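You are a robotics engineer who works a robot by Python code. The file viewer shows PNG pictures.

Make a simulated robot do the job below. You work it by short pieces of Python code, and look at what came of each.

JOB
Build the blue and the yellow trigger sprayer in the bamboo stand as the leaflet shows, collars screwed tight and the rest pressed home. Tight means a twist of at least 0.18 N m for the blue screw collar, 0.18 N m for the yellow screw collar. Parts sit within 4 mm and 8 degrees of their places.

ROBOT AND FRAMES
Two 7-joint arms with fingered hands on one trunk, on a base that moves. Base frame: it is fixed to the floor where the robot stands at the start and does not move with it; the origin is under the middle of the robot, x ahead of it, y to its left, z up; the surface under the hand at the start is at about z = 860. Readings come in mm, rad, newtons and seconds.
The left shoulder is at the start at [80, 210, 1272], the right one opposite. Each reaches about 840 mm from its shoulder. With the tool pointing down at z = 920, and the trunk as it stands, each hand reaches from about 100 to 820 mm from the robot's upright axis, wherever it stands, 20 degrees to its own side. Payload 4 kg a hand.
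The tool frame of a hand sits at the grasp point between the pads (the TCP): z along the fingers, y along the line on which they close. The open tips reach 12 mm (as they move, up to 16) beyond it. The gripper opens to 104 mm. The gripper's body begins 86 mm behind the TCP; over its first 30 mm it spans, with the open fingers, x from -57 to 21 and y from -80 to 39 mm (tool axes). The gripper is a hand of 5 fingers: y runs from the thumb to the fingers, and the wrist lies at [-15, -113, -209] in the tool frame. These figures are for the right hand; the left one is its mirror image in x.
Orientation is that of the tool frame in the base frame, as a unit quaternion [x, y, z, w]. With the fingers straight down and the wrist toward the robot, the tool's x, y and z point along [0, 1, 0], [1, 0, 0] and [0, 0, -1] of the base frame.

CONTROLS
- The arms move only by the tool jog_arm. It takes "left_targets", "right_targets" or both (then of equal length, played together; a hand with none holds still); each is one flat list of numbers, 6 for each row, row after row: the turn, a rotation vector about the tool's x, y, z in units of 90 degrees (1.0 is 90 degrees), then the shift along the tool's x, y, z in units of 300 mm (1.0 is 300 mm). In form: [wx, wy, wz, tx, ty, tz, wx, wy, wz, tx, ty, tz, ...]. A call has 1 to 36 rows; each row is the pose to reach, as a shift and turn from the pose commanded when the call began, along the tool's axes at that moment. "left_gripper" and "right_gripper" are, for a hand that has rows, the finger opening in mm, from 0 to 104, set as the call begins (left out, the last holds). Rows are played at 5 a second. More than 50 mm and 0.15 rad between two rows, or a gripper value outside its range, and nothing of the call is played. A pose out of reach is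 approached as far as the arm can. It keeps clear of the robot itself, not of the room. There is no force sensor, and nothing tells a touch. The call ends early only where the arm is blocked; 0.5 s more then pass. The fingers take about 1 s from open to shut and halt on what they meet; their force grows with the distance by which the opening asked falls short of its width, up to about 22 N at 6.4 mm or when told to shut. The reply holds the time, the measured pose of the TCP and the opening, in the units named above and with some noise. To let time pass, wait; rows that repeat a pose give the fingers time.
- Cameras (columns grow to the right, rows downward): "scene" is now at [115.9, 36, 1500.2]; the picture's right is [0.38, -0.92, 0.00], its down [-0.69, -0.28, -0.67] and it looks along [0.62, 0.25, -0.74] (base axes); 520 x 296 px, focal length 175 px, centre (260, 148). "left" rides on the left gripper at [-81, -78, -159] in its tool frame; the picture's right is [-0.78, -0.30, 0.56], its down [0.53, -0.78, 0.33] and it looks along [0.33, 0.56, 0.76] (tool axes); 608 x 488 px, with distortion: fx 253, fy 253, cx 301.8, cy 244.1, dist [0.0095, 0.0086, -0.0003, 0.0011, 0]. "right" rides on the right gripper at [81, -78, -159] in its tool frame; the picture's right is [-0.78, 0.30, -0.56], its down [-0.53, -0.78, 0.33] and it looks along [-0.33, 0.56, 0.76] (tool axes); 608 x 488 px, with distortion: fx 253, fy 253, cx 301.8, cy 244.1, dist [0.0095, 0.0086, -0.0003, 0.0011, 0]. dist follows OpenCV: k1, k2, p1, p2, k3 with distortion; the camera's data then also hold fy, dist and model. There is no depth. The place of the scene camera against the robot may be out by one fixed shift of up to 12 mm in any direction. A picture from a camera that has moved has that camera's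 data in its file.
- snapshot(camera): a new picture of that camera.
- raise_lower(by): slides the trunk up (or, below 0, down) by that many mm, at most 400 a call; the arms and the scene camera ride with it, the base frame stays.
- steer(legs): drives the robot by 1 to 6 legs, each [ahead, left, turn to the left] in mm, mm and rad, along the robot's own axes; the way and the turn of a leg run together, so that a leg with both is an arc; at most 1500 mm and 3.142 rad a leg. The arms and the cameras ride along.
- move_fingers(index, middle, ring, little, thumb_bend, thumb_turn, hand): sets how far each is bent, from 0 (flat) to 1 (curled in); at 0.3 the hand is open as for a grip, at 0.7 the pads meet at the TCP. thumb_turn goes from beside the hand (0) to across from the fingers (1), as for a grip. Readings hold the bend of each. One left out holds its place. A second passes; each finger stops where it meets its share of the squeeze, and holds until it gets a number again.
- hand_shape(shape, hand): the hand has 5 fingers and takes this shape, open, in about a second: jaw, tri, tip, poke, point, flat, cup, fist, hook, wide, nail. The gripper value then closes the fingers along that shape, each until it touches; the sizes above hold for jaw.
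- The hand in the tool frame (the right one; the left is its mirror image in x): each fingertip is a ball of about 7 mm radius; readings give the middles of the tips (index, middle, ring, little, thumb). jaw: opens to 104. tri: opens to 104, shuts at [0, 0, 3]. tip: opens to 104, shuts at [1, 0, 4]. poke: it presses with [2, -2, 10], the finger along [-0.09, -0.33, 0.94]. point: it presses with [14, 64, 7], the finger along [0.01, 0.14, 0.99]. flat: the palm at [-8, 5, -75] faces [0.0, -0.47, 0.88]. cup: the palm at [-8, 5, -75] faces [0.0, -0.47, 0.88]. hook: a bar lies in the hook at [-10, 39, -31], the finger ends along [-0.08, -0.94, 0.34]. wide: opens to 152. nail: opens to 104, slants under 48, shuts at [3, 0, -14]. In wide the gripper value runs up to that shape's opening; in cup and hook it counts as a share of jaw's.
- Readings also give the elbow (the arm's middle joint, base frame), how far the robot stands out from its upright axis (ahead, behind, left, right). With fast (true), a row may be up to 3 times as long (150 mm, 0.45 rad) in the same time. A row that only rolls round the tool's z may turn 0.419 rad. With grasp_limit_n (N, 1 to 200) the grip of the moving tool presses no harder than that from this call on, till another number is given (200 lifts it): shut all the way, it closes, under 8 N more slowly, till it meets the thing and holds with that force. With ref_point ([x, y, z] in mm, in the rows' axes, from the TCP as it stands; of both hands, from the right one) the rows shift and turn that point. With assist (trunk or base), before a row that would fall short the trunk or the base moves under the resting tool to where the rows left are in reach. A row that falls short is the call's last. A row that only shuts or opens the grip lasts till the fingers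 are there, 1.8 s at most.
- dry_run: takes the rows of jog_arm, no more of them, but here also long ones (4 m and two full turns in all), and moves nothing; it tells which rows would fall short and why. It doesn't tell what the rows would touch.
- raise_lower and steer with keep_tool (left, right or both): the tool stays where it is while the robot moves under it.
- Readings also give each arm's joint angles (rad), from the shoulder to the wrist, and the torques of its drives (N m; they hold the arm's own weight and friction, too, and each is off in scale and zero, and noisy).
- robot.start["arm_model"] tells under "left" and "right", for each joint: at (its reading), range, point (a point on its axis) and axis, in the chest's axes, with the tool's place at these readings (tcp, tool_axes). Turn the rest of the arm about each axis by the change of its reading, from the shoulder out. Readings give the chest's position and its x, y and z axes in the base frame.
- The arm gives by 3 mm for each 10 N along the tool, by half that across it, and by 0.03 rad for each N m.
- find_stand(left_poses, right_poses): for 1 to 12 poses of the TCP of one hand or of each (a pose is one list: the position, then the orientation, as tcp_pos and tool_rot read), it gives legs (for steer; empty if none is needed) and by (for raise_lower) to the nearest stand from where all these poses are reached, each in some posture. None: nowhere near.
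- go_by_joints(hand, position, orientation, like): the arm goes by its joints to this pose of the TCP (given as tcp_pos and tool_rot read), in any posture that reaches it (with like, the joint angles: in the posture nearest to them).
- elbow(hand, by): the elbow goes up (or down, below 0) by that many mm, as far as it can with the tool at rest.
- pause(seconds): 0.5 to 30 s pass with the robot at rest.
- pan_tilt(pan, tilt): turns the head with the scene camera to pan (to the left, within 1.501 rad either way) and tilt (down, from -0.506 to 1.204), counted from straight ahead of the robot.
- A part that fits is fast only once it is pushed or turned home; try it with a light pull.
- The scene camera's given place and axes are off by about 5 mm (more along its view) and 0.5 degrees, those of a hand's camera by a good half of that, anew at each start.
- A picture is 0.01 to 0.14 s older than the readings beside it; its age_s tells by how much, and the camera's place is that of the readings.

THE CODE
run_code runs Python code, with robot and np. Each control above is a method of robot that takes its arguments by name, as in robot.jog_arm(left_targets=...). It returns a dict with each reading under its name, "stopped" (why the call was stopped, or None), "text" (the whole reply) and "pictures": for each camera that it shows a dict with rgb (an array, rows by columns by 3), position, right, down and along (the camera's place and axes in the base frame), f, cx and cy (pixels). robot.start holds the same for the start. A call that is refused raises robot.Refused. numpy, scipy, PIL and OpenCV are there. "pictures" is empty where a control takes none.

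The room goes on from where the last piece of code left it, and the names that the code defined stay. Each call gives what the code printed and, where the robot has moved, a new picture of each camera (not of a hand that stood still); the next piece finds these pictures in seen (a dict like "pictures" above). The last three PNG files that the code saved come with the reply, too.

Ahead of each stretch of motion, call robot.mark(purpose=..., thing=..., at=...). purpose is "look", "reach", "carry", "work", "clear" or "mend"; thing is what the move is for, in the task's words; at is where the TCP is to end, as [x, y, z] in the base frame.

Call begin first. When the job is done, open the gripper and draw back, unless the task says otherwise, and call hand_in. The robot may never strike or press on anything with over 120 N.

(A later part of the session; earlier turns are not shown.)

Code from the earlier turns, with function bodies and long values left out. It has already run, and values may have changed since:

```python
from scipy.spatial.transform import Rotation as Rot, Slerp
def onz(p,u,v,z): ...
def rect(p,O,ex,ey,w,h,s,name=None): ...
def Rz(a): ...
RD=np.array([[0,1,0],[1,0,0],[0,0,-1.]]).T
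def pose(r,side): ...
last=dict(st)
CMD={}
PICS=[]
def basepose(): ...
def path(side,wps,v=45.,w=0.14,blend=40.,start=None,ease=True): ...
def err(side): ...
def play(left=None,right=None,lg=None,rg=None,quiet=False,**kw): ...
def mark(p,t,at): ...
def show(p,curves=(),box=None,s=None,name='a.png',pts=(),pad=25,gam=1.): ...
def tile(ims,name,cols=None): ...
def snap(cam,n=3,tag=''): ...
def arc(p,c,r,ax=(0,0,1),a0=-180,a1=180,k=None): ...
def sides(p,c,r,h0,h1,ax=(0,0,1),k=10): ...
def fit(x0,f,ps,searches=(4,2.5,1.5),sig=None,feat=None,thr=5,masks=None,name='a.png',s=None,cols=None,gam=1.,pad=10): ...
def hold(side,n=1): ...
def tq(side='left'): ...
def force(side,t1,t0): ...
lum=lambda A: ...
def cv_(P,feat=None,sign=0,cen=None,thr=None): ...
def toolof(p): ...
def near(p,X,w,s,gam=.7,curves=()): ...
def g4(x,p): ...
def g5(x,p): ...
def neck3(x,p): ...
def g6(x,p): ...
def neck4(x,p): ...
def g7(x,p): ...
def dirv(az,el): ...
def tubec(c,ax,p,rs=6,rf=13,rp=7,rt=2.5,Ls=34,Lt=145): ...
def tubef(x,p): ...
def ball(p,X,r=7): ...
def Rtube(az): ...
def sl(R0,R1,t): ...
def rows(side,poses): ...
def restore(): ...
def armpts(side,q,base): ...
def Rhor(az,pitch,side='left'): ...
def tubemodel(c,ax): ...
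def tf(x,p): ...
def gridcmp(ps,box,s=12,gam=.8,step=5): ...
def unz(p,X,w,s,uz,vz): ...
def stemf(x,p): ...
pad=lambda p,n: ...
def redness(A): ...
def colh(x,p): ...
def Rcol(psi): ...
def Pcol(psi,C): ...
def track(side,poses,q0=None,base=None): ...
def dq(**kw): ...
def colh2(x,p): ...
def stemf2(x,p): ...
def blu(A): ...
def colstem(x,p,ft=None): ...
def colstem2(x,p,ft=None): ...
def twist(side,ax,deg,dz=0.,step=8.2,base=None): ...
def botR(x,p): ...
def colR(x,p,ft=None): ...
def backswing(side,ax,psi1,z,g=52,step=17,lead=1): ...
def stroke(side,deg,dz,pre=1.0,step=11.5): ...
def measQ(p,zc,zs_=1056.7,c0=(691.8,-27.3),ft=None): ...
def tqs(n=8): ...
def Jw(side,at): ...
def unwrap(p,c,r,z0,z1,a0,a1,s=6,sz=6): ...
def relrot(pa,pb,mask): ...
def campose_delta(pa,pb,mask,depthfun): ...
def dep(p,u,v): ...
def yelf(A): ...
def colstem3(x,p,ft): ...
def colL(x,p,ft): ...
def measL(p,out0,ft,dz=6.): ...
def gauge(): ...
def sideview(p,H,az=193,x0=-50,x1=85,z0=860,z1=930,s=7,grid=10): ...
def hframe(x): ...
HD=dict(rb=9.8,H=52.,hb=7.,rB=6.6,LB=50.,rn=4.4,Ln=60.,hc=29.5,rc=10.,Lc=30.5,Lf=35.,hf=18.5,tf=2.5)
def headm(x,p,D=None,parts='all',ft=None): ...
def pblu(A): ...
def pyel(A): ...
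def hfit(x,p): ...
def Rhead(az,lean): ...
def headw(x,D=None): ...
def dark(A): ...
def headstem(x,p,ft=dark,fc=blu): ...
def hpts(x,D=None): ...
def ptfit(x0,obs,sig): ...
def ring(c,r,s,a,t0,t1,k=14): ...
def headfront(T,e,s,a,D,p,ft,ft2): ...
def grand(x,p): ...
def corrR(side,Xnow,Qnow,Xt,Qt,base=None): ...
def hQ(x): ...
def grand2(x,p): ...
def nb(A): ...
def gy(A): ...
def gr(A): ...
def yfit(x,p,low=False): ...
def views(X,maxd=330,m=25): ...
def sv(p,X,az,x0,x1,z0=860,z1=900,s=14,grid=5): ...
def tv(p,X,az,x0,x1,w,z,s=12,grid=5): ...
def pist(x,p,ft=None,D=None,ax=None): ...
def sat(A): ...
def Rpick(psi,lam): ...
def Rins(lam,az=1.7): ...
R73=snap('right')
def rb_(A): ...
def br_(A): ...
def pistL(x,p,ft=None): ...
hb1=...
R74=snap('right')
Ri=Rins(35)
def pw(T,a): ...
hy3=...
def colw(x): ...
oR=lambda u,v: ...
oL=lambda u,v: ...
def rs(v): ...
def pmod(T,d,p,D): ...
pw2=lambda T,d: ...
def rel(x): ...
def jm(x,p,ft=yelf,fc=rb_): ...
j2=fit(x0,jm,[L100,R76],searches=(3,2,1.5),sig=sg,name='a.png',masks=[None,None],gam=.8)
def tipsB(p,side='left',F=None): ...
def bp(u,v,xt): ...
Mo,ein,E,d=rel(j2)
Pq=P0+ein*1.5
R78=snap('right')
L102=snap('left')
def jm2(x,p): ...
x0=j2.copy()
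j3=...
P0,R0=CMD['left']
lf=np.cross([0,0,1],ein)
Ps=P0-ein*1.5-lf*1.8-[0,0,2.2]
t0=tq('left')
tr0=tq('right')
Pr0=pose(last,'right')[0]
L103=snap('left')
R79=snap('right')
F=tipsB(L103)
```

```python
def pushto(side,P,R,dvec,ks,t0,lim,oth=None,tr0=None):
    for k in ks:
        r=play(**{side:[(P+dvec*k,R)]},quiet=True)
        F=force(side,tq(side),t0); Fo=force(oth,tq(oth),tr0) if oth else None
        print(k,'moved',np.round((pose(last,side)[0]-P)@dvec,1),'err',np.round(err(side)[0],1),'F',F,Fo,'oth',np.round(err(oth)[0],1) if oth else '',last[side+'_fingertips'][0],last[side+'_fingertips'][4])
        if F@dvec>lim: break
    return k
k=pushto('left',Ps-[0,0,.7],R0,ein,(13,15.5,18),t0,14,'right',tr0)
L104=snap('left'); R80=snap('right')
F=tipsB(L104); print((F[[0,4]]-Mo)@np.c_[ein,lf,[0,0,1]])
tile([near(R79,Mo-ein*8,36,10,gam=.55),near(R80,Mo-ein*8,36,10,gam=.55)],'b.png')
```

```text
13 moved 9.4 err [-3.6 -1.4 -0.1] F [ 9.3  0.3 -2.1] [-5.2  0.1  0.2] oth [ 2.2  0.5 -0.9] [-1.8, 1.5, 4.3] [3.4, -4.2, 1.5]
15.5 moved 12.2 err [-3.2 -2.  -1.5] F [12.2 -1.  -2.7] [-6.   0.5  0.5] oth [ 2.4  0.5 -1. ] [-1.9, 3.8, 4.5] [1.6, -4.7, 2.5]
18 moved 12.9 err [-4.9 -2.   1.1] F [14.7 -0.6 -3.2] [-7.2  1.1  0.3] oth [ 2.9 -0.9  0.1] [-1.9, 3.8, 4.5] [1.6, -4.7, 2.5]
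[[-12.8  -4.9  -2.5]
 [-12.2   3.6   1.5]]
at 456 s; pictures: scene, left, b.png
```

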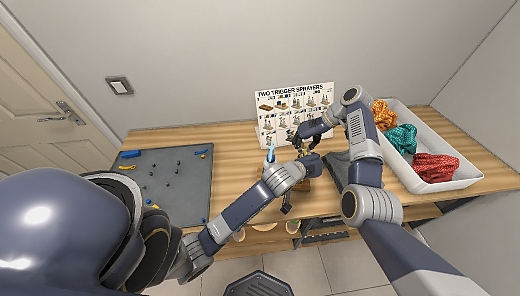

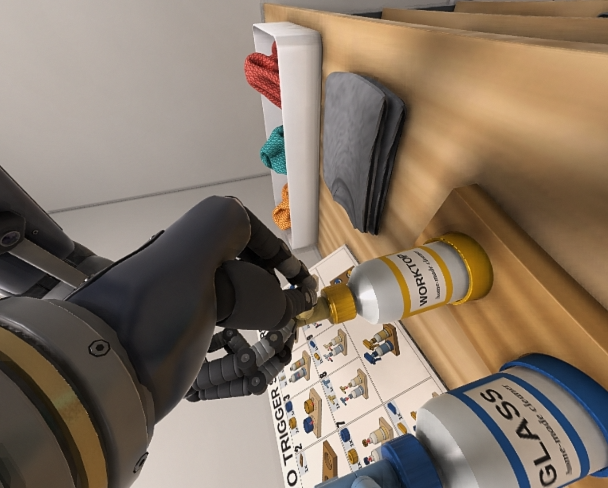

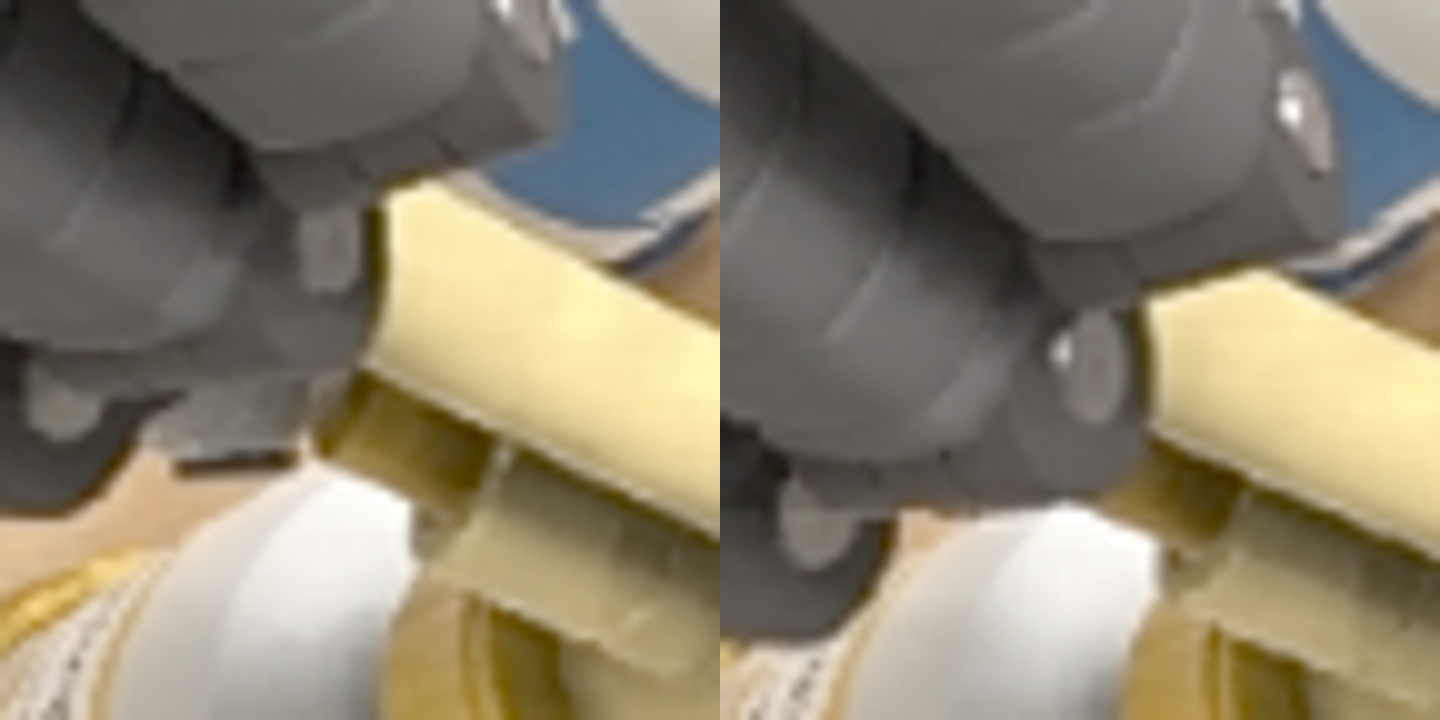

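```python
PR0,RR0=CMD['right']; PL1=CMD['left'][0]
for k in (2,3.5):
    r=play(left=[(PL1+ein*k*.7,R0)],right=[(PR0-ein*k,RR0)],quiet=True)
    print(k,force('left',tq('left'),t0),force('right',tq('right'),tr0),err('left')[0],err('right')[0],last['left_fingertips'][0],last['left_fingertips'][4],last['right_fingertips'][0],last['right_fingertips'][1],last['right_fingertips'][4])
L105=snap('left'); R81=snap('right')
tile([near(R80,Mo-ein*8,36,10,gam=.55),near(R81,Mo-ein*8,36,10,gam=.55)],'b.png')
```

```text
2 [15.5  2.  -2.3] [-9.9  0.3  0.1] [-6.4 -3.3 -0.8] [ 3.2 -0.1  0.1] [-1.9, 3.8, 4.5] [0.7, -5.4, 2.9] [8.8, 9.6, 3.2] [-8.7, 14.1, 2.8] [-1.5, -14.1, 2.7]
3.5 [17.8  2.3 -1. ] [-10.9   0.5  -0.6] [-8.1 -3.5 -1. ] [ 4.9 -0.3  0.3] [-1.9, 3.8, 4.5] [0.7, -5.4, 2.9] [8.8, 9.6, 3.2] [-8.7, 14.1, 2.8] [-1.5, -14.1, 2.7]
at 458 s; pictures: scene, b.png
```

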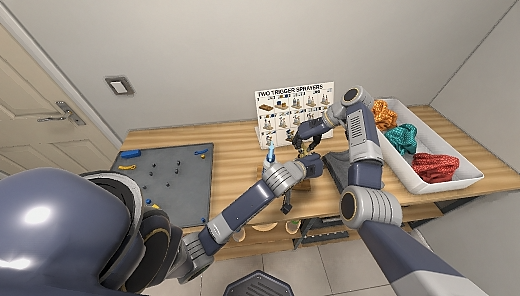

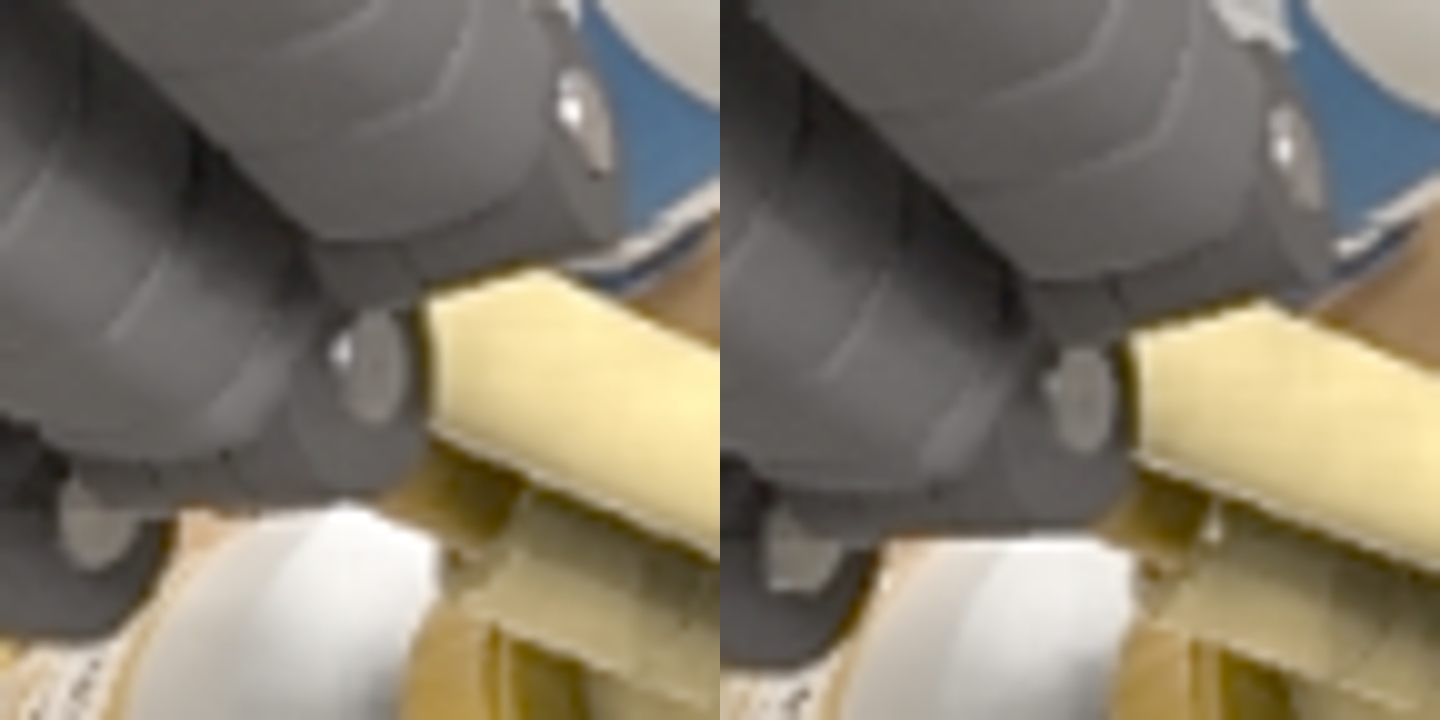

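```python
PL2=CMD['left'][0]; Pback=Ps+ein*4
r=play(left=[(PL2+(Pback-PL2)*t,R0) for t in (.3,.65,1)],right=[(PR0-ein*k,RR0) for k in (2,.5,0)])
L106=snap('left'); R82=snap('right')
print(last['left_fingertips'],last['right_fingertips'])
hy4=fit(hy3+[0,0,0,3,0,0],lambda x,p:headm(x,p)[:-1],[R82],searches=(5,3,1.5),sig=[4,4,.3,8,.5,.5],name='a.png',masks=[None],pad=30)
tile([near(L106,Mo-ein*8,36,10),near(R82,Mo-ein*8,36,10,gam=.55)],'b.png')
```

```text
left at [ 641.  -153.6 1058.5] err [-1.3 -1.1  1.2] [-0.1  0.   0. ] open 0.1
right at [ 694.9 -149.9 1078.6] err [-0.3  0.5  0.1] [-0.   0.2  0.1] open 12.0
[[-1.9, 3.8, 4.5], [9.6, -3.0, -50.4], [24.7, -5.3, -59.2], [35.5, -8.0, -65.4], [0.9, -5.6, 3.0]] [[9.3, 10.9, 4.0], [-8.7, 12.2, 2.2], [-25.0, -5.3, -64.2], [-36.4, -4.5, -71.0], [4.7, -13.9, 3.1]]
fit [ 696.9 -149.  1084.5  181.6   -0.1   -0.1] sd [0.4 0.3 0.3 0.6 0.5 0.6] med 0.23 n 41
at 460 s; pictures: scene, left, a.png, b.png
```

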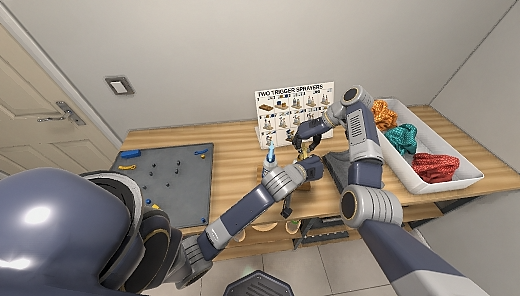

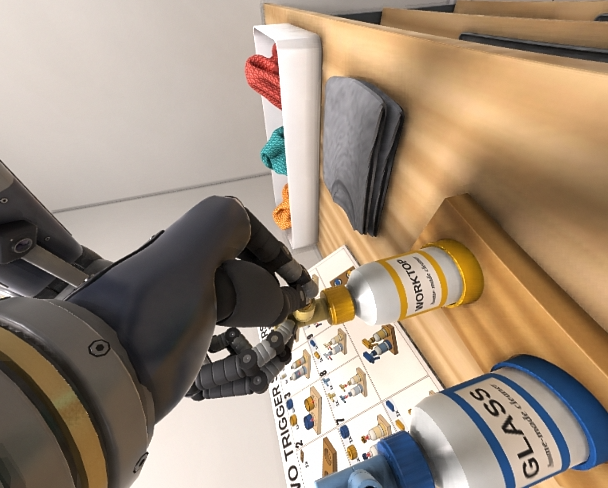

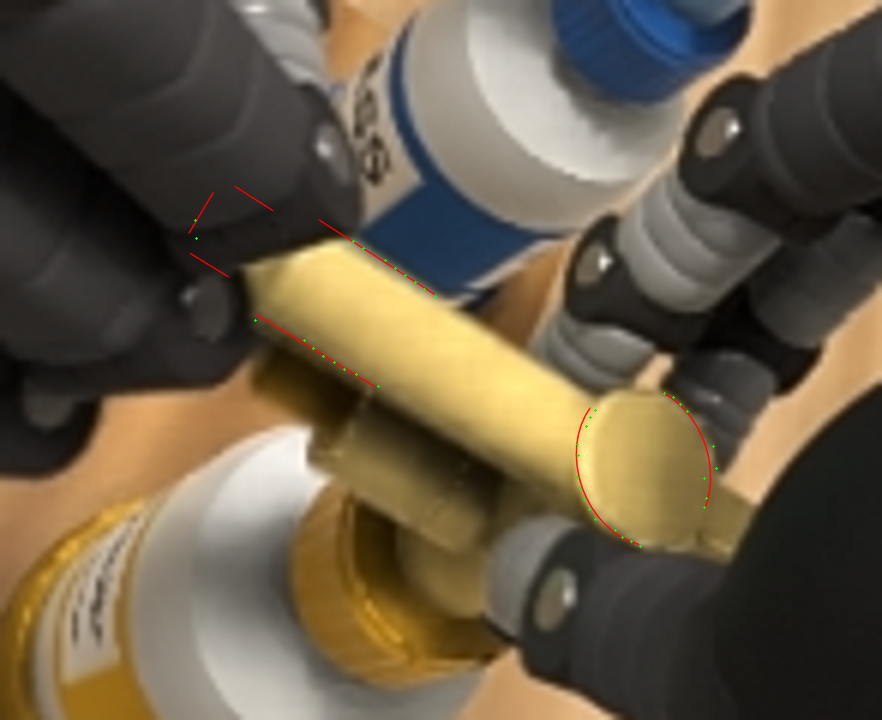

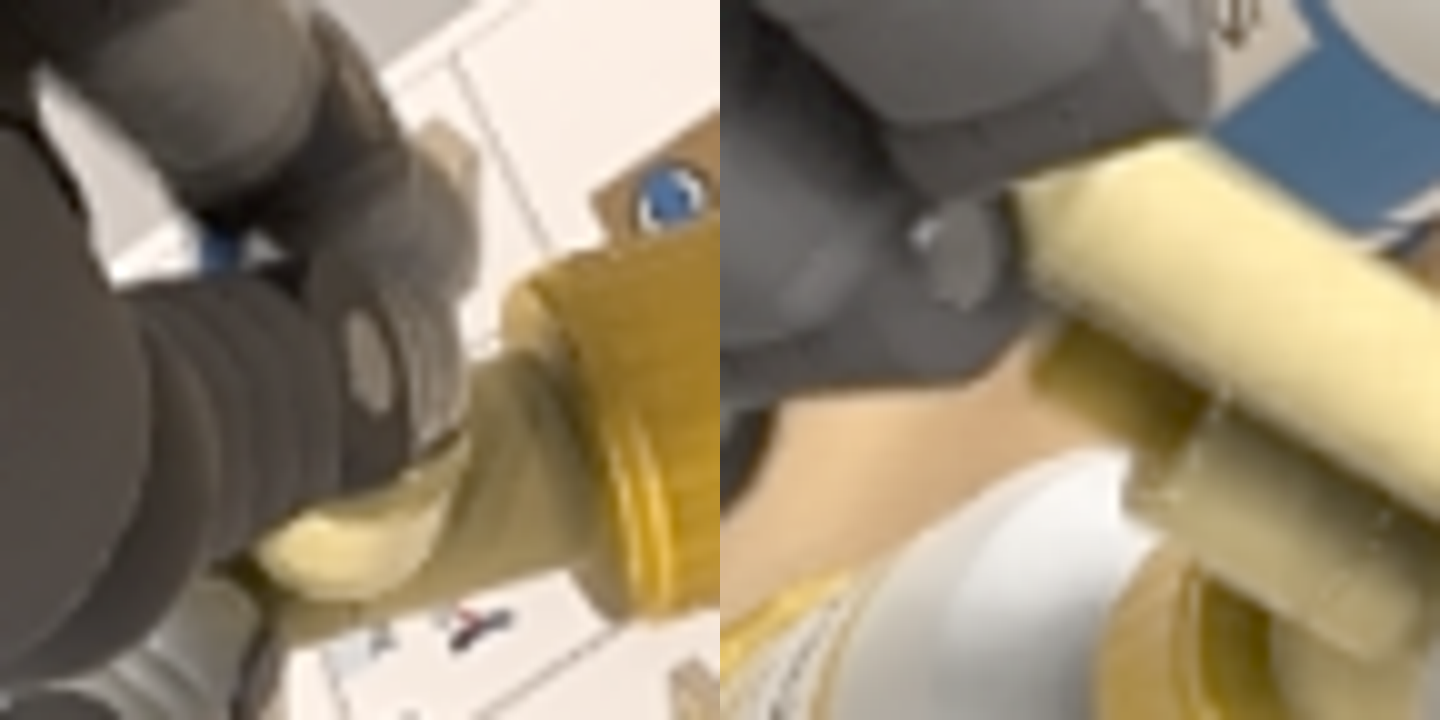

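```python
def strip(p,x,w=(0,50),s=16,gam=.6):
    T,e,s_,a=hframe(x); C=T-a*HD['hc']
    n=p['position']-(C+e*35); n-=e*(n@e); n/=np.linalg.norm(n); f=np.cross(n,e)
    if f[2]>0: f=-f
    O=C+e*w[1]-f*14
    im=rect(p,O,-e,f,w[1]-w[0],28,s).copy(); im=(255*(im/255.)**gam).astype(np.uint8)
    for k in range(w[0],w[1]+1):
        c=int((w[1]-k)*s); c=min(c,im.shape[1]-1)
        if k%5==0: im[::6,c]=(255,0,0) if k%10 else (0,255,0)
    im[14*s,::6]=(255,0,0)
    return im
hs=[]
x_=hy3.copy()
for p in (R78,R79,R80,R81,R82):
    x_=fit(x_ if p is not R82 else hy4,lambda x,p:headm(x,p)[:-1],[p],searches=(5,3,1.5),sig=[4,4,.3,8,.5,.5],name=None,masks=[None]); hs.append(x_)
tile([strip(p,x,(15,55)) for p,x in zip((R78,R79,R80,R81,R82),hs)],'a.png',2)
```

```text
fit [ 698.9 -147.5 1084.5  185.4   -0.1   -0.1] sd [0.3 0.4 0.3 0.6 0.6 0.5] med 0.32 n 46
fit [ 699.  -148.  1084.5  188.4   -0.2   -0.1] sd [0.4 0.3 0.3 0.6 0.6 0.5] med 0.23 n 44
fit [ 701.7 -149.  1084.5  190.5   -0.3   -0.2] sd [0.4 0.4 0.3 0.6 0.6 0.6] med 0.37 n 40
fit [ 699.8 -149.  1084.5  193.5   -0.3   -0.3] sd [0.4 0.4 0.3 0.6 0.5 0.6] med 0.28 n 40
fit [ 697.3 -149.  1084.5  181.5   -0.    -0.2] sd [0.4 0.3 0.3 0.5 0.5 0.5] med 0.23 n 41
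at 460 s; pictures: a.png
```

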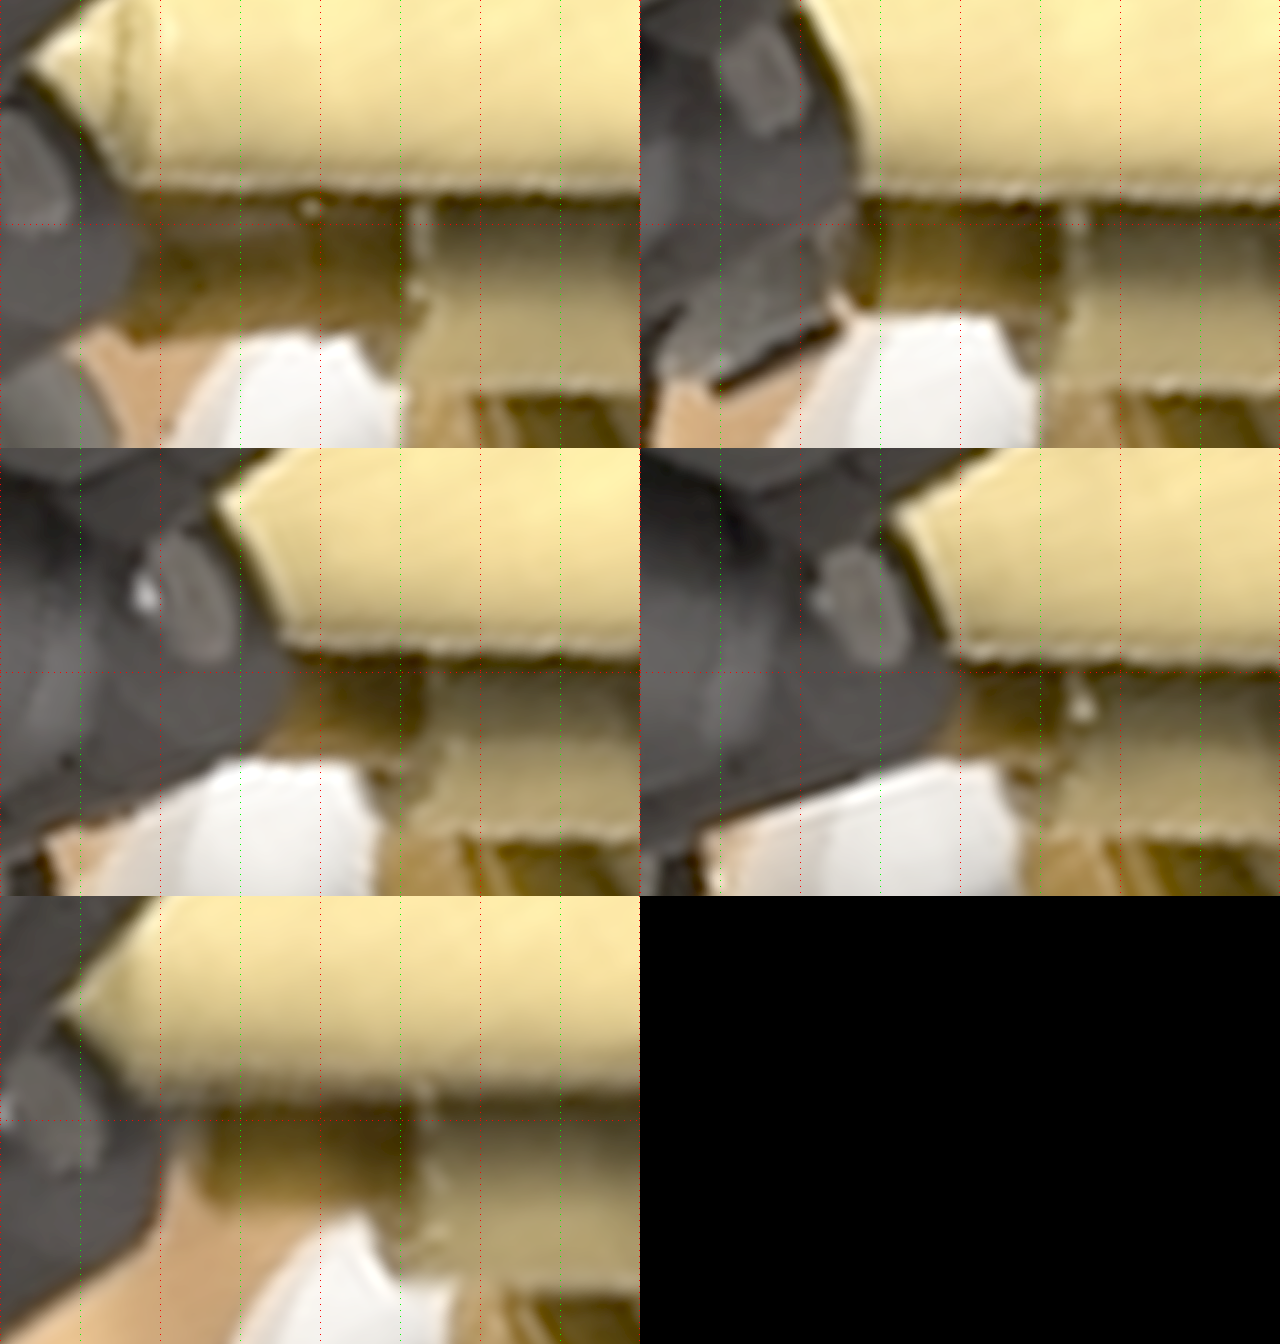

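```python
def hm2(x,p):
    o_=np.array(x[6:9]) if p['cam']=='right' else np.zeros(3); D=HD
    xh=np.r_[x[:3]+o_,x[3:6]]; T,e,s,a=hframe(xh); C=T-a*D['hc']; Ct=T-a*51.5
    if p['cam']=='right':
        o=headm(xh,p)[:-1]
        sd=sides(p,C,D['rc'],17,29,e,k=10); k=0 if (sd[0][0]-C)@a<(sd[1][0]-C)@a else 1
        o+=[cv_(sd[k],lum,0)]
    else:
        o=[cv_(q,FC,-1,Ct-a*10) for q in sides(p,Ct,17.5,-18,-5,a,k=10)]+[cv_(arc(p,Ct-a*21.3,17.3,a,a0=-70,a1=70),FC,-1,Ct-a*10)]
    return o
FC=rb_
h5=fit(np.r_[696,-150,1084.5,181.6,0,0,.7,-.7,3],hm2,[L106,R82],searches=(4,2,1.5),sig=[3,3,1,4,1,1,1,1,1],name='a.png',masks=[None,None],gam=.6)
T,e,s,a=hframe(h5[:6]); Mo=hpts(h5[:6])['mouth']; ein=-e; Q=np.c_[-e,-s,a]
F=tipsB(L106); print(Mo,(F[[0,4]]-Mo)@Q)
P,R=toolof(L106); Bm=P+R@np.array([-.5,-.6,3.4]); dP=Mo-ein*8.6-Bm; print(dP)
```

```text
fit [ 695.  -150.6 1085.6  180.9    0.4    0.3    0.6   -0.8    2.9] sd [1.1 0.7 0.5 1.  1.5 0.8 1.  0.8 0.8] med 0.16 n 73
[ 663.9 -151.2 1057.3] [[-20.2  -5.7  -2.3]
 [-20.2   3.7   0.9]]
[11.8  1.5  0.5]
at 460 s; pictures: a.png
```

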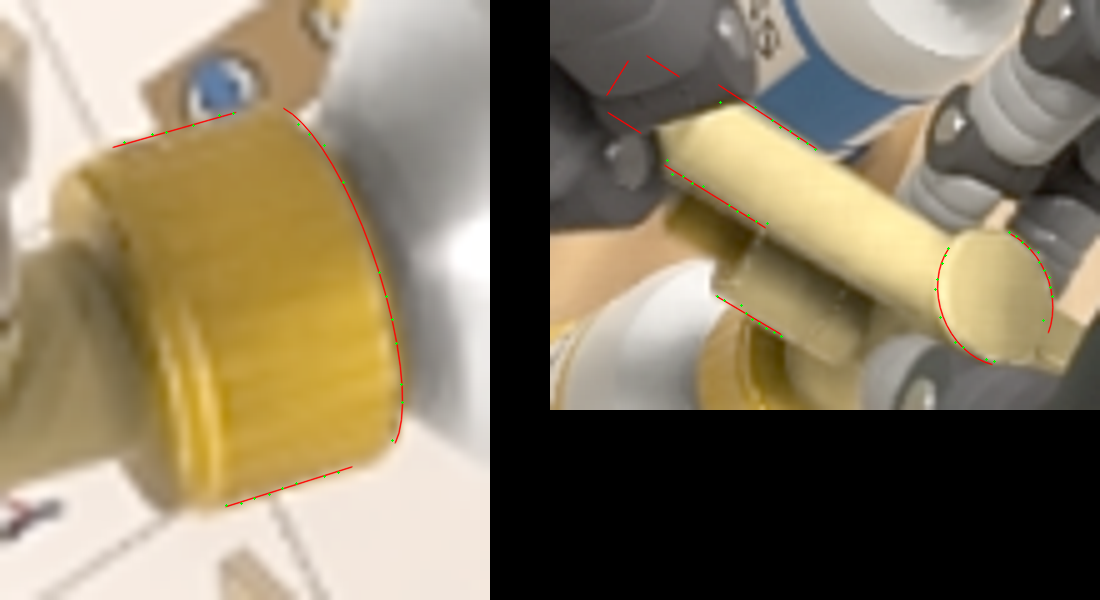

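```python
P0,R0=CMD['left']; dP=Mo-ein*9.3-Bm; Pq=P0+dP+ein*.0
r=play(left=[(P0,R0),(P0+dP*.1,R0)]+[(P0+dP*t,R0) for t in (.4,.75,1)],lg=17)
r=play(left=[(Pq,R0)],lg=0,grasp_limit_n=6); print(last['left_fingertips'])
R83=snap('right'); t0=tq('left'); tr0=tq('right')
r=play(left=[(Pq-ein*k,R0) for k in (2,4,5)]); print(last['left_fingertips'],force('left',tq('left'),t0),force('right',tq('right'),tr0),err('right')[0])
R84=snap('right')
hs=[fit(hy4,lambda x,p:headm(x,p)[:-1],[p],searches=(5,3,1.5),sig=[4,4,.3,8,.5,.5],name=None,masks=[None]) for p in (R83,R84)]
tile([strip(p,x,(15,55)) for p,x in zip((R83,R84),hs)],'a.png',2)
```

```text
left at [ 650.8 -153.6 1060.3] err [-2.6 -2.6  2.5] [-0.1 -0.2 -0.2] open 16.3
left at [ 651.7 -153.6 1058.7] err [-1.7 -2.6  0.9] [-0.2  0.1 -0.1] open 8.5
[[-1.0, 11.6, 4.0], [7.1, -4.6, -53.6], [23.7, -8.0, -61.1], [34.6, -9.0, -66.7], [0.1, -9.3, 1.4]]
left at [ 647.4 -153.3 1058.7] err [-1.  -2.2  0.9] [-0.1  0.   0. ] open 8.1
[[-1.2, 8.7, 2.8], [8.7, -4.4, -55.1], [24.9, -5.9, -62.2], [36.3, -7.3, -67.2], [0.6, -7.3, 2.3]] [-4.2  0.8  2.5] [ 1.6 -0.1 -0.3] [ 1.5  0.6 -0.7]
fit [ 699.3 -148.9 1084.5  183.9   -0.1   -0.2] sd [0.3 0.3 0.3 0.6 0.5 0.6] med 0.19 n 28
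fit [ 699.  -148.9 1084.5  186.9   -0.1   -0.2] sd [0.3 0.3 0.3 0.6 0.5 0.6] med 0.26 n 38
at 467 s; pictures: scene, left, a.png
```

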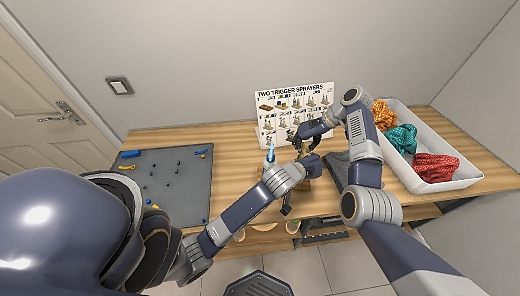

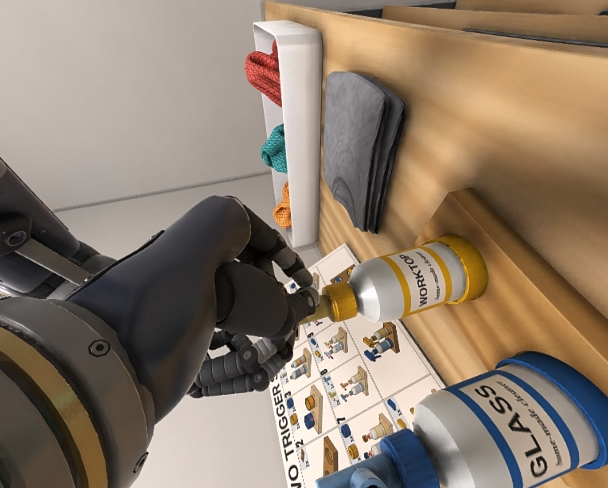

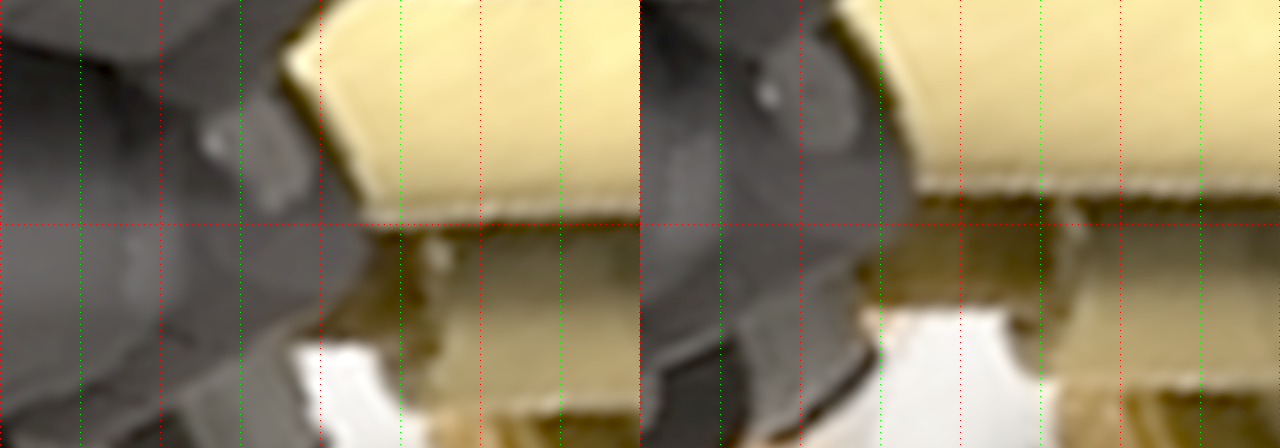

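```python
P0,R0=CMD['left']
mark('clear','yellow piston',P0-ein*45)
r=play(left=[(P0,R0)]+path('left',[(P0-ein*45,R0)],v=18),lg=26)
L107=snap('left'); R85=snap('right')
h6=fit(hy4,lambda x,p:headm(x,p),[R85],searches=(5,3,1.5),sig=[4,4,.3,8,.5,.5],name=None,masks=[None])
tile([strip(R85,h6,(15,55)),near(L107,Mo,30,10)],'a.png',2)
print(last['right_fingertips'])
```

```text
left at [ 602.9 -152.3 1057.4] err [-0.5 -0.5 -0.1] [-0.2 -0.1 -0. ] open 26.4
fit [ 698.5 -148.6 1084.5  187.3   -0.1   -0.1] sd [0.3 0.4 0.3 0.5 0.5 0.5] med 0.17 n 50
[[8.5, 10.7, 2.6], [-9.2, 13.0, 3.1], [-25.0, -5.3, -64.2], [-36.4, -4.5, -71.0], [2.2, -13.3, 2.7]]
at 469 s; pictures: scene, left, a.png
```

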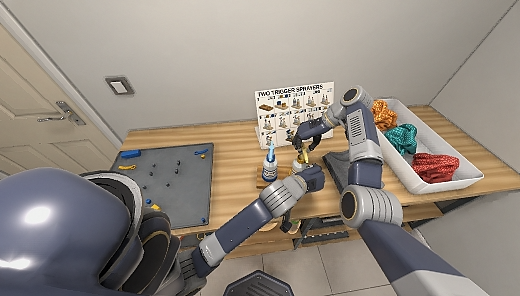

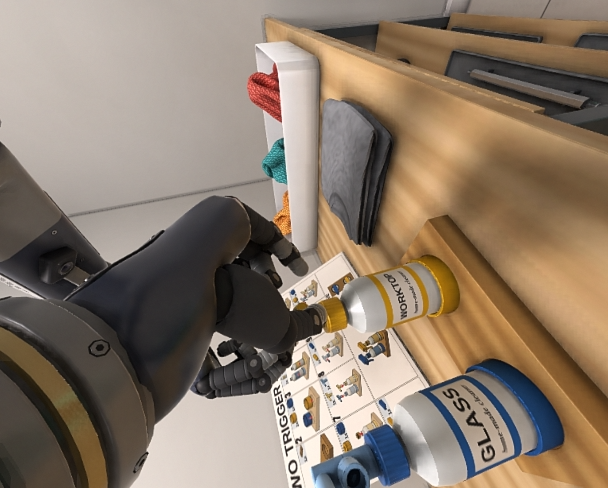

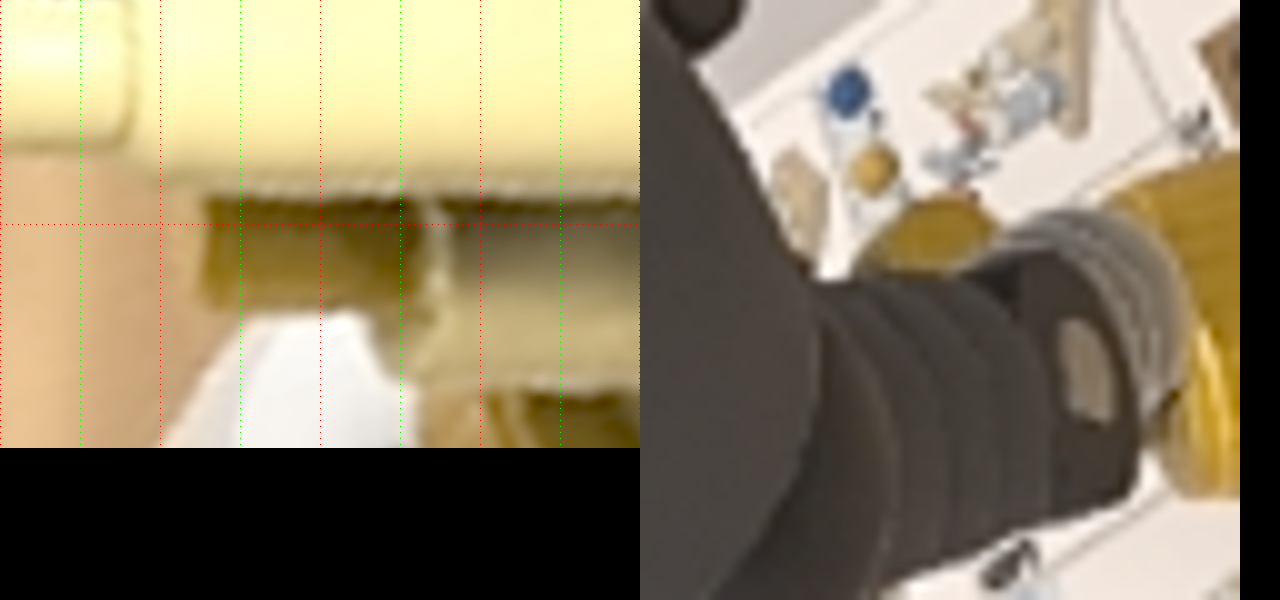

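```python
Xb=np.array([476,218,890.8]); print(views(Xb,maxd=520))
pp={p['id']:p for p in PICS}
ims=[near(p,Xb-[0,0,10],22,10,curves=pistL([*Xb,0,0],p)) for p in (R73,R74,R85)]
tile(ims,'a.png')
for psi in (-30,-10,10,30,50,70,90):
    Rq=Rpick(psi,35); pth=path('left',[((540,-20,1060),sl(CMD['left'][1],Rq,.35)),((480,190,990),Rq),(Xb+[0,0,20],Rq),(Xb,Rq)])
    print(psi,len(pth),round(np.degrees(Rot.from_matrix(Rq.T@Ri).magnitude())),dq(left=pth)[:200])
```

```text
[(0, 508, 159, 61), (2, 476, 158, 69), (8, 447, -114, 86), (157, 512, -59, 35), (165, 509, -59, 35)]
-30 16 104 every row is in reach
-10 18 113 every row is in reach
10 19 125 every row is in reach
30 21 137 every row is in reach
50 22 151 every row is in reach
70 24 165 every row is in reach
90 26 179 every row is in reach
at 469 s; pictures: scene, a.png
```

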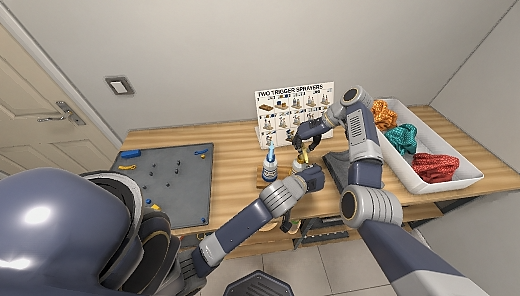

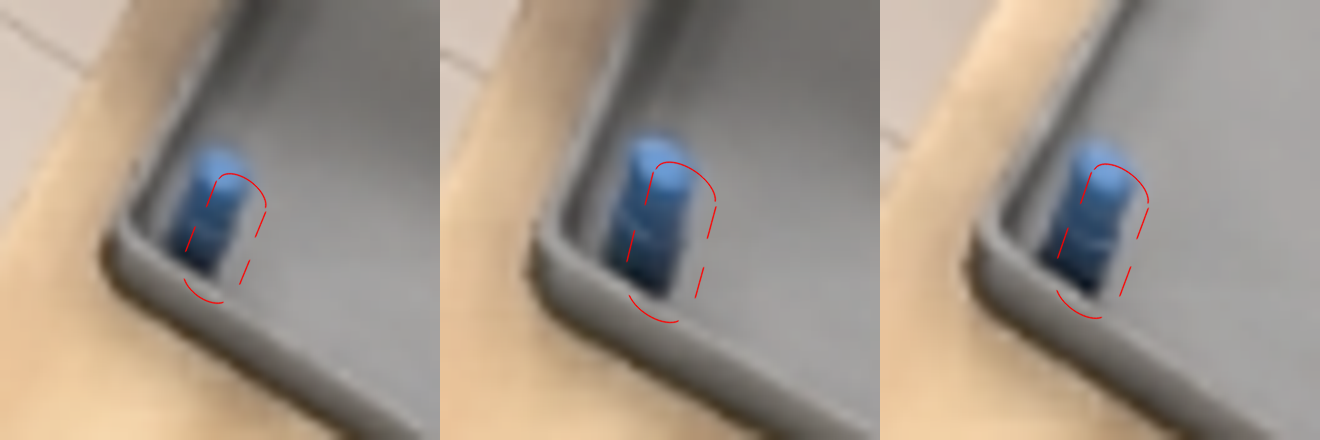

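```python
Xs=[onz(*unz(p,Xb-[0,0,10],22,10,u,v),890.8) for p,(u,v) in zip((R73,R74,R85),((218,170),(659-440,165),(1103-880,165)))]; print(Xs)
Xb=np.mean(Xs,0)
rng=np.array([j['range'] for j in robot.start['arm_model']['left']['joints']]) if 'joints' in robot.start['arm_model']['left'] else None
print(rng if rng is not None else robot.start['arm_model']['left'].keys())
print(last['left_joint angles'])
for psi in (-75,-60,-45,-30,-10):
    Rq=Rpick(psi,35); pth=path('left',[((540,-20,1060),sl(CMD['left'][1],Rq,.35)),((475,190,990),Rq),(Xb+[0,0,20],Rq),(Xb,Rq)])
    tr=track('left',pth); q=np.array([a for a,e in tr])
    print(psi,len(pth),dq(left=pth)[:100],np.round(q[-1],2),max(np.max(np.abs(e)) for a,e in tr), np.round(armpts('left',q[-1],basepose())[[3,5]]))
```

```text
[array([470. , 218.3, 890.8]), array([471.2, 217.6, 890.8]), array([471.7, 218.8, 890.8])]
dict_keys(['at', 'range', 'point', 'axis', 'slides', 'tcp', 'tool_axes'])
[0.112, 0.044, -0.754, 1.972, -0.25, -0.958, -0.859]
-75 15 every row is in reach [ 1.8  0.6 -1.4  1.2  1.3 -1.9 -1.3] 0.0009856426534080795 [[ 276.  313. 1097.]
 [ 569.  362. 1054.]]
-60 15 every row is in reach [-1.2 -0.4  1.8  1.3  1.2 -1.9 -1.2] 0.0009742288623841841 [[ 249.  277. 1079.]
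 [ 529.  383. 1054.]]
-45 16 every row is in reach [-0.9 -0.3  1.7  1.4  1.1 -1.8 -1.1] 0.0006038731897178562 [[ 230.  232. 1066.]
 [ 484.  392. 1054.]]
-30 16 every row is in reach [-0.4 -0.1  1.5  1.5  0.9 -1.9 -1.1] 0.0008696795130426657 [[ 239.  165. 1055.]
 [ 439.  389. 1054.]]
-10 18 every row is in reach [ 0.8 -0.2  0.5  1.6  0.9 -1.7 -1. ] 0.0009588316242101388 [[ 223.  113. 1060.]
 [ 382.  368. 1054.]]
at 469 s; pictures: scene
```

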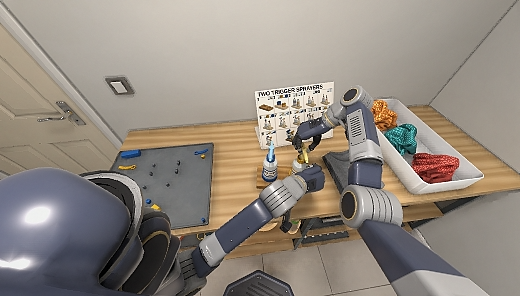

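```python
print(robot.start['arm_model']['left']['range'])
Rp=Rpick(0,35); Xb=np.array([471,218.2,890.8]); Pg=Xb-[0,0,4.2]-Rp@np.array([-.9,-.5,2.7])
pl=path('left',[((545,-20,1060),sl(CMD['left'][1],Rp,.35)),((478,185,990),Rp),(Pg+[0,0,50],Rp,30)])
PR0,RR0=CMD['right']
hb2=fit(hb1,lambda x,p:headm(x,p)[:-1],[R85],searches=(5,3,1.5),sig=[4,4,.3,8,.5,.5],name='a.png',masks=[None])
Rb0=Rz(hb2[3]-90)@RD; Pb=np.array(hb2[:3])+[0,0,-6]-Rb0@np.array([.4,-.3,0])
pr=hold('right',2)+path('right',[(PR0+[0,0,35],None,15),(Pb+[0,0,35],Rb0,25),(Pb+[0,0,18],Rb0,12)],blend=15)
n=max(len(pl),len(pr)); pl+=[pl[-1]]*(n-len(pl)); pr+=[pr[-1]]*(n-len(pr))
t=dq(left=pl,right=pr); print(n,t); assert t=='every row is in reach'
mark('reach','blue piston',Pg)
r=play(left=pl,right=pr,lg=50,rg=44)
L108=snap('left'); R86=snap('right')
show(L108,pistL([*Xb,0,0],L108),pad=40,name='a.png',gam=.8)
hb3=fit(hb2,lambda x,p:headm(x,p),[R86],searches=(4,2.5,1.5),sig=[4,4,.3,8,.5,.5],name='b.png',masks=[None],pad=30)
```

```text
[[-1.8675, 1.8675], [-1.15192, 2.16421], [-2.56563, 2.56563], [0.03491, 2.56563], [-2.86234, 2.86234], [-2.00713, 2.00713], [-3.00197, 3.00197]]
fit [ 694.7  -25.8 1084.4  179.3    0.    -3.2] sd [0.5 0.6 0.4 0.9 0.5 0.5] med 0.08 n 48
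18 every row is in reach
left at [470.8 219.2 937.5] err [-0.7 -1.3 -0.8] [-0.2 -0.  -0.2] open 49.5
right at [ 694.7  -25.3 1096.9] err [-0.4  0.2  0.5] [-0.1  0.1  0.4] open 44.0
a.png box (258, 265, 350, 364) scale 10
fit [ 694.4  -26.6 1084.3  178.7   -0.1   -3.1] sd [0.3 0.3 0.4 0.4 0.6 0.6] med 0.29 n 47
at 473 s; pictures: scene, right, left, a.png, b.png
```

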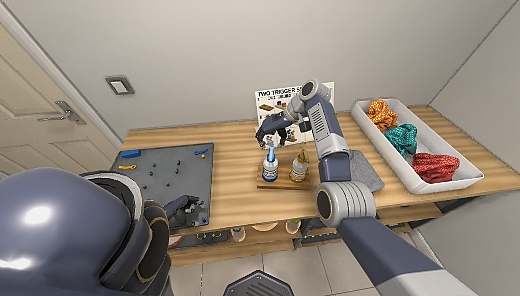

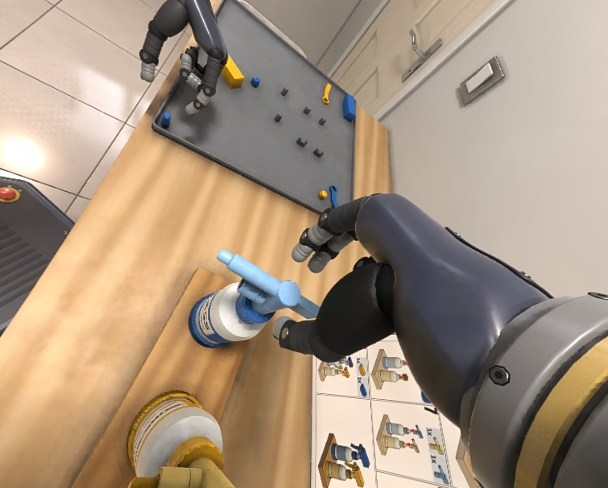

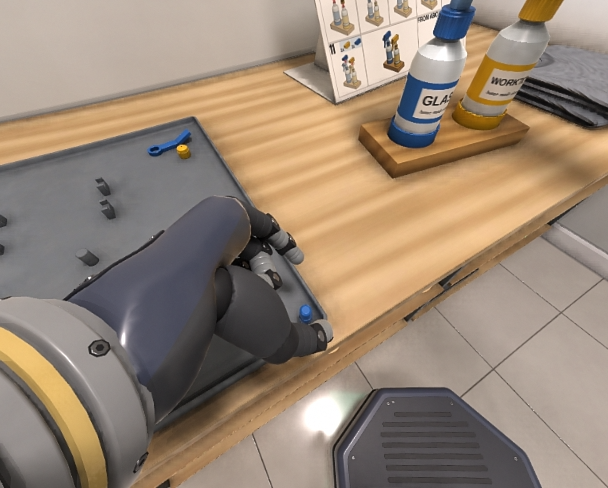

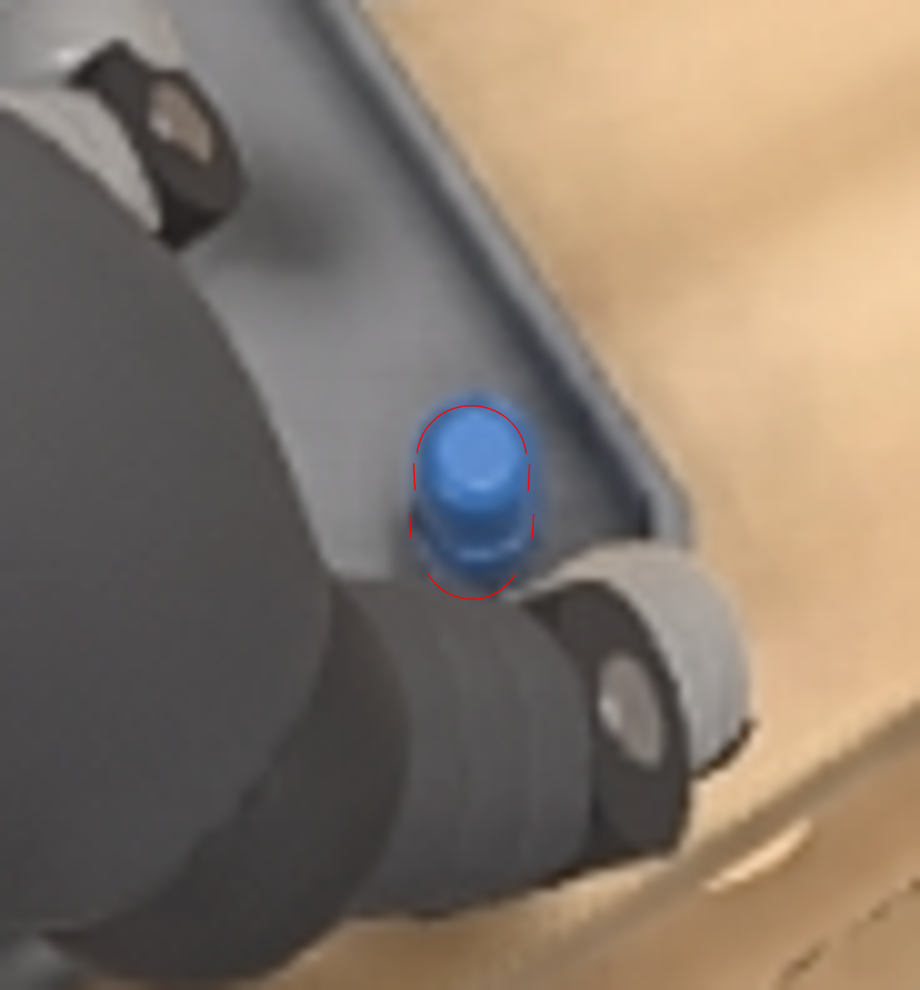

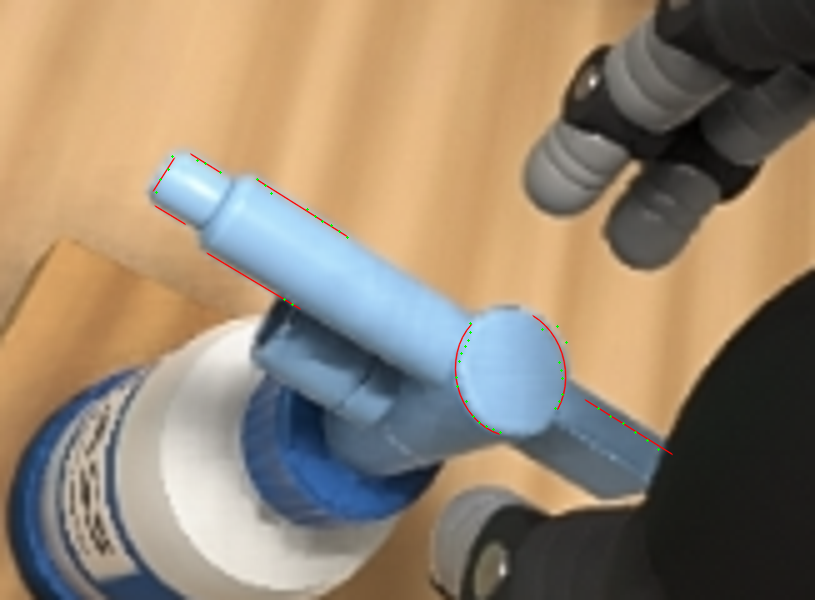

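```python
xb2=fit([*(Xb+[.5,-.5,0]),0,0],lambda x,p:pistL(x,p,br_)[:-1],[L108],searches=(2,1.2),sig=[5,5,.01,.001,.001],name='a.png',gam=.8,masks=[None])
x0=hb3.copy(); x0[4:]=0
hb3=fit(x0,lambda x,p:headm(x,p,ft=br_),[R86],searches=(3,2,1.5),sig=[4,4,.3,8,.5,.5],name='b.png',masks=[None],pad=30)
print(toolof(L108)[0],last['left_tcp_pos'],toolof(R86)[0],last['right_tcp_pos'])
```

```text
fit [471.4 217.5 890.8   0.    0. ] sd [0.2 0.2 0.  0.  0. ] med 0.08 n 32
fit [ 695.   -26.1 1084.3  178.5    0.1   -0.1] sd [0.4 0.4 0.3 0.5 0.5 0.6] med 0.19 n 43
[470.1 219.  937.1] [470.8, 219.2, 937.5] [ 694.9  -25.4 1097.4] [694.7, -25.3, 1096.9]
at 473 s; pictures: a.png, b.png
```

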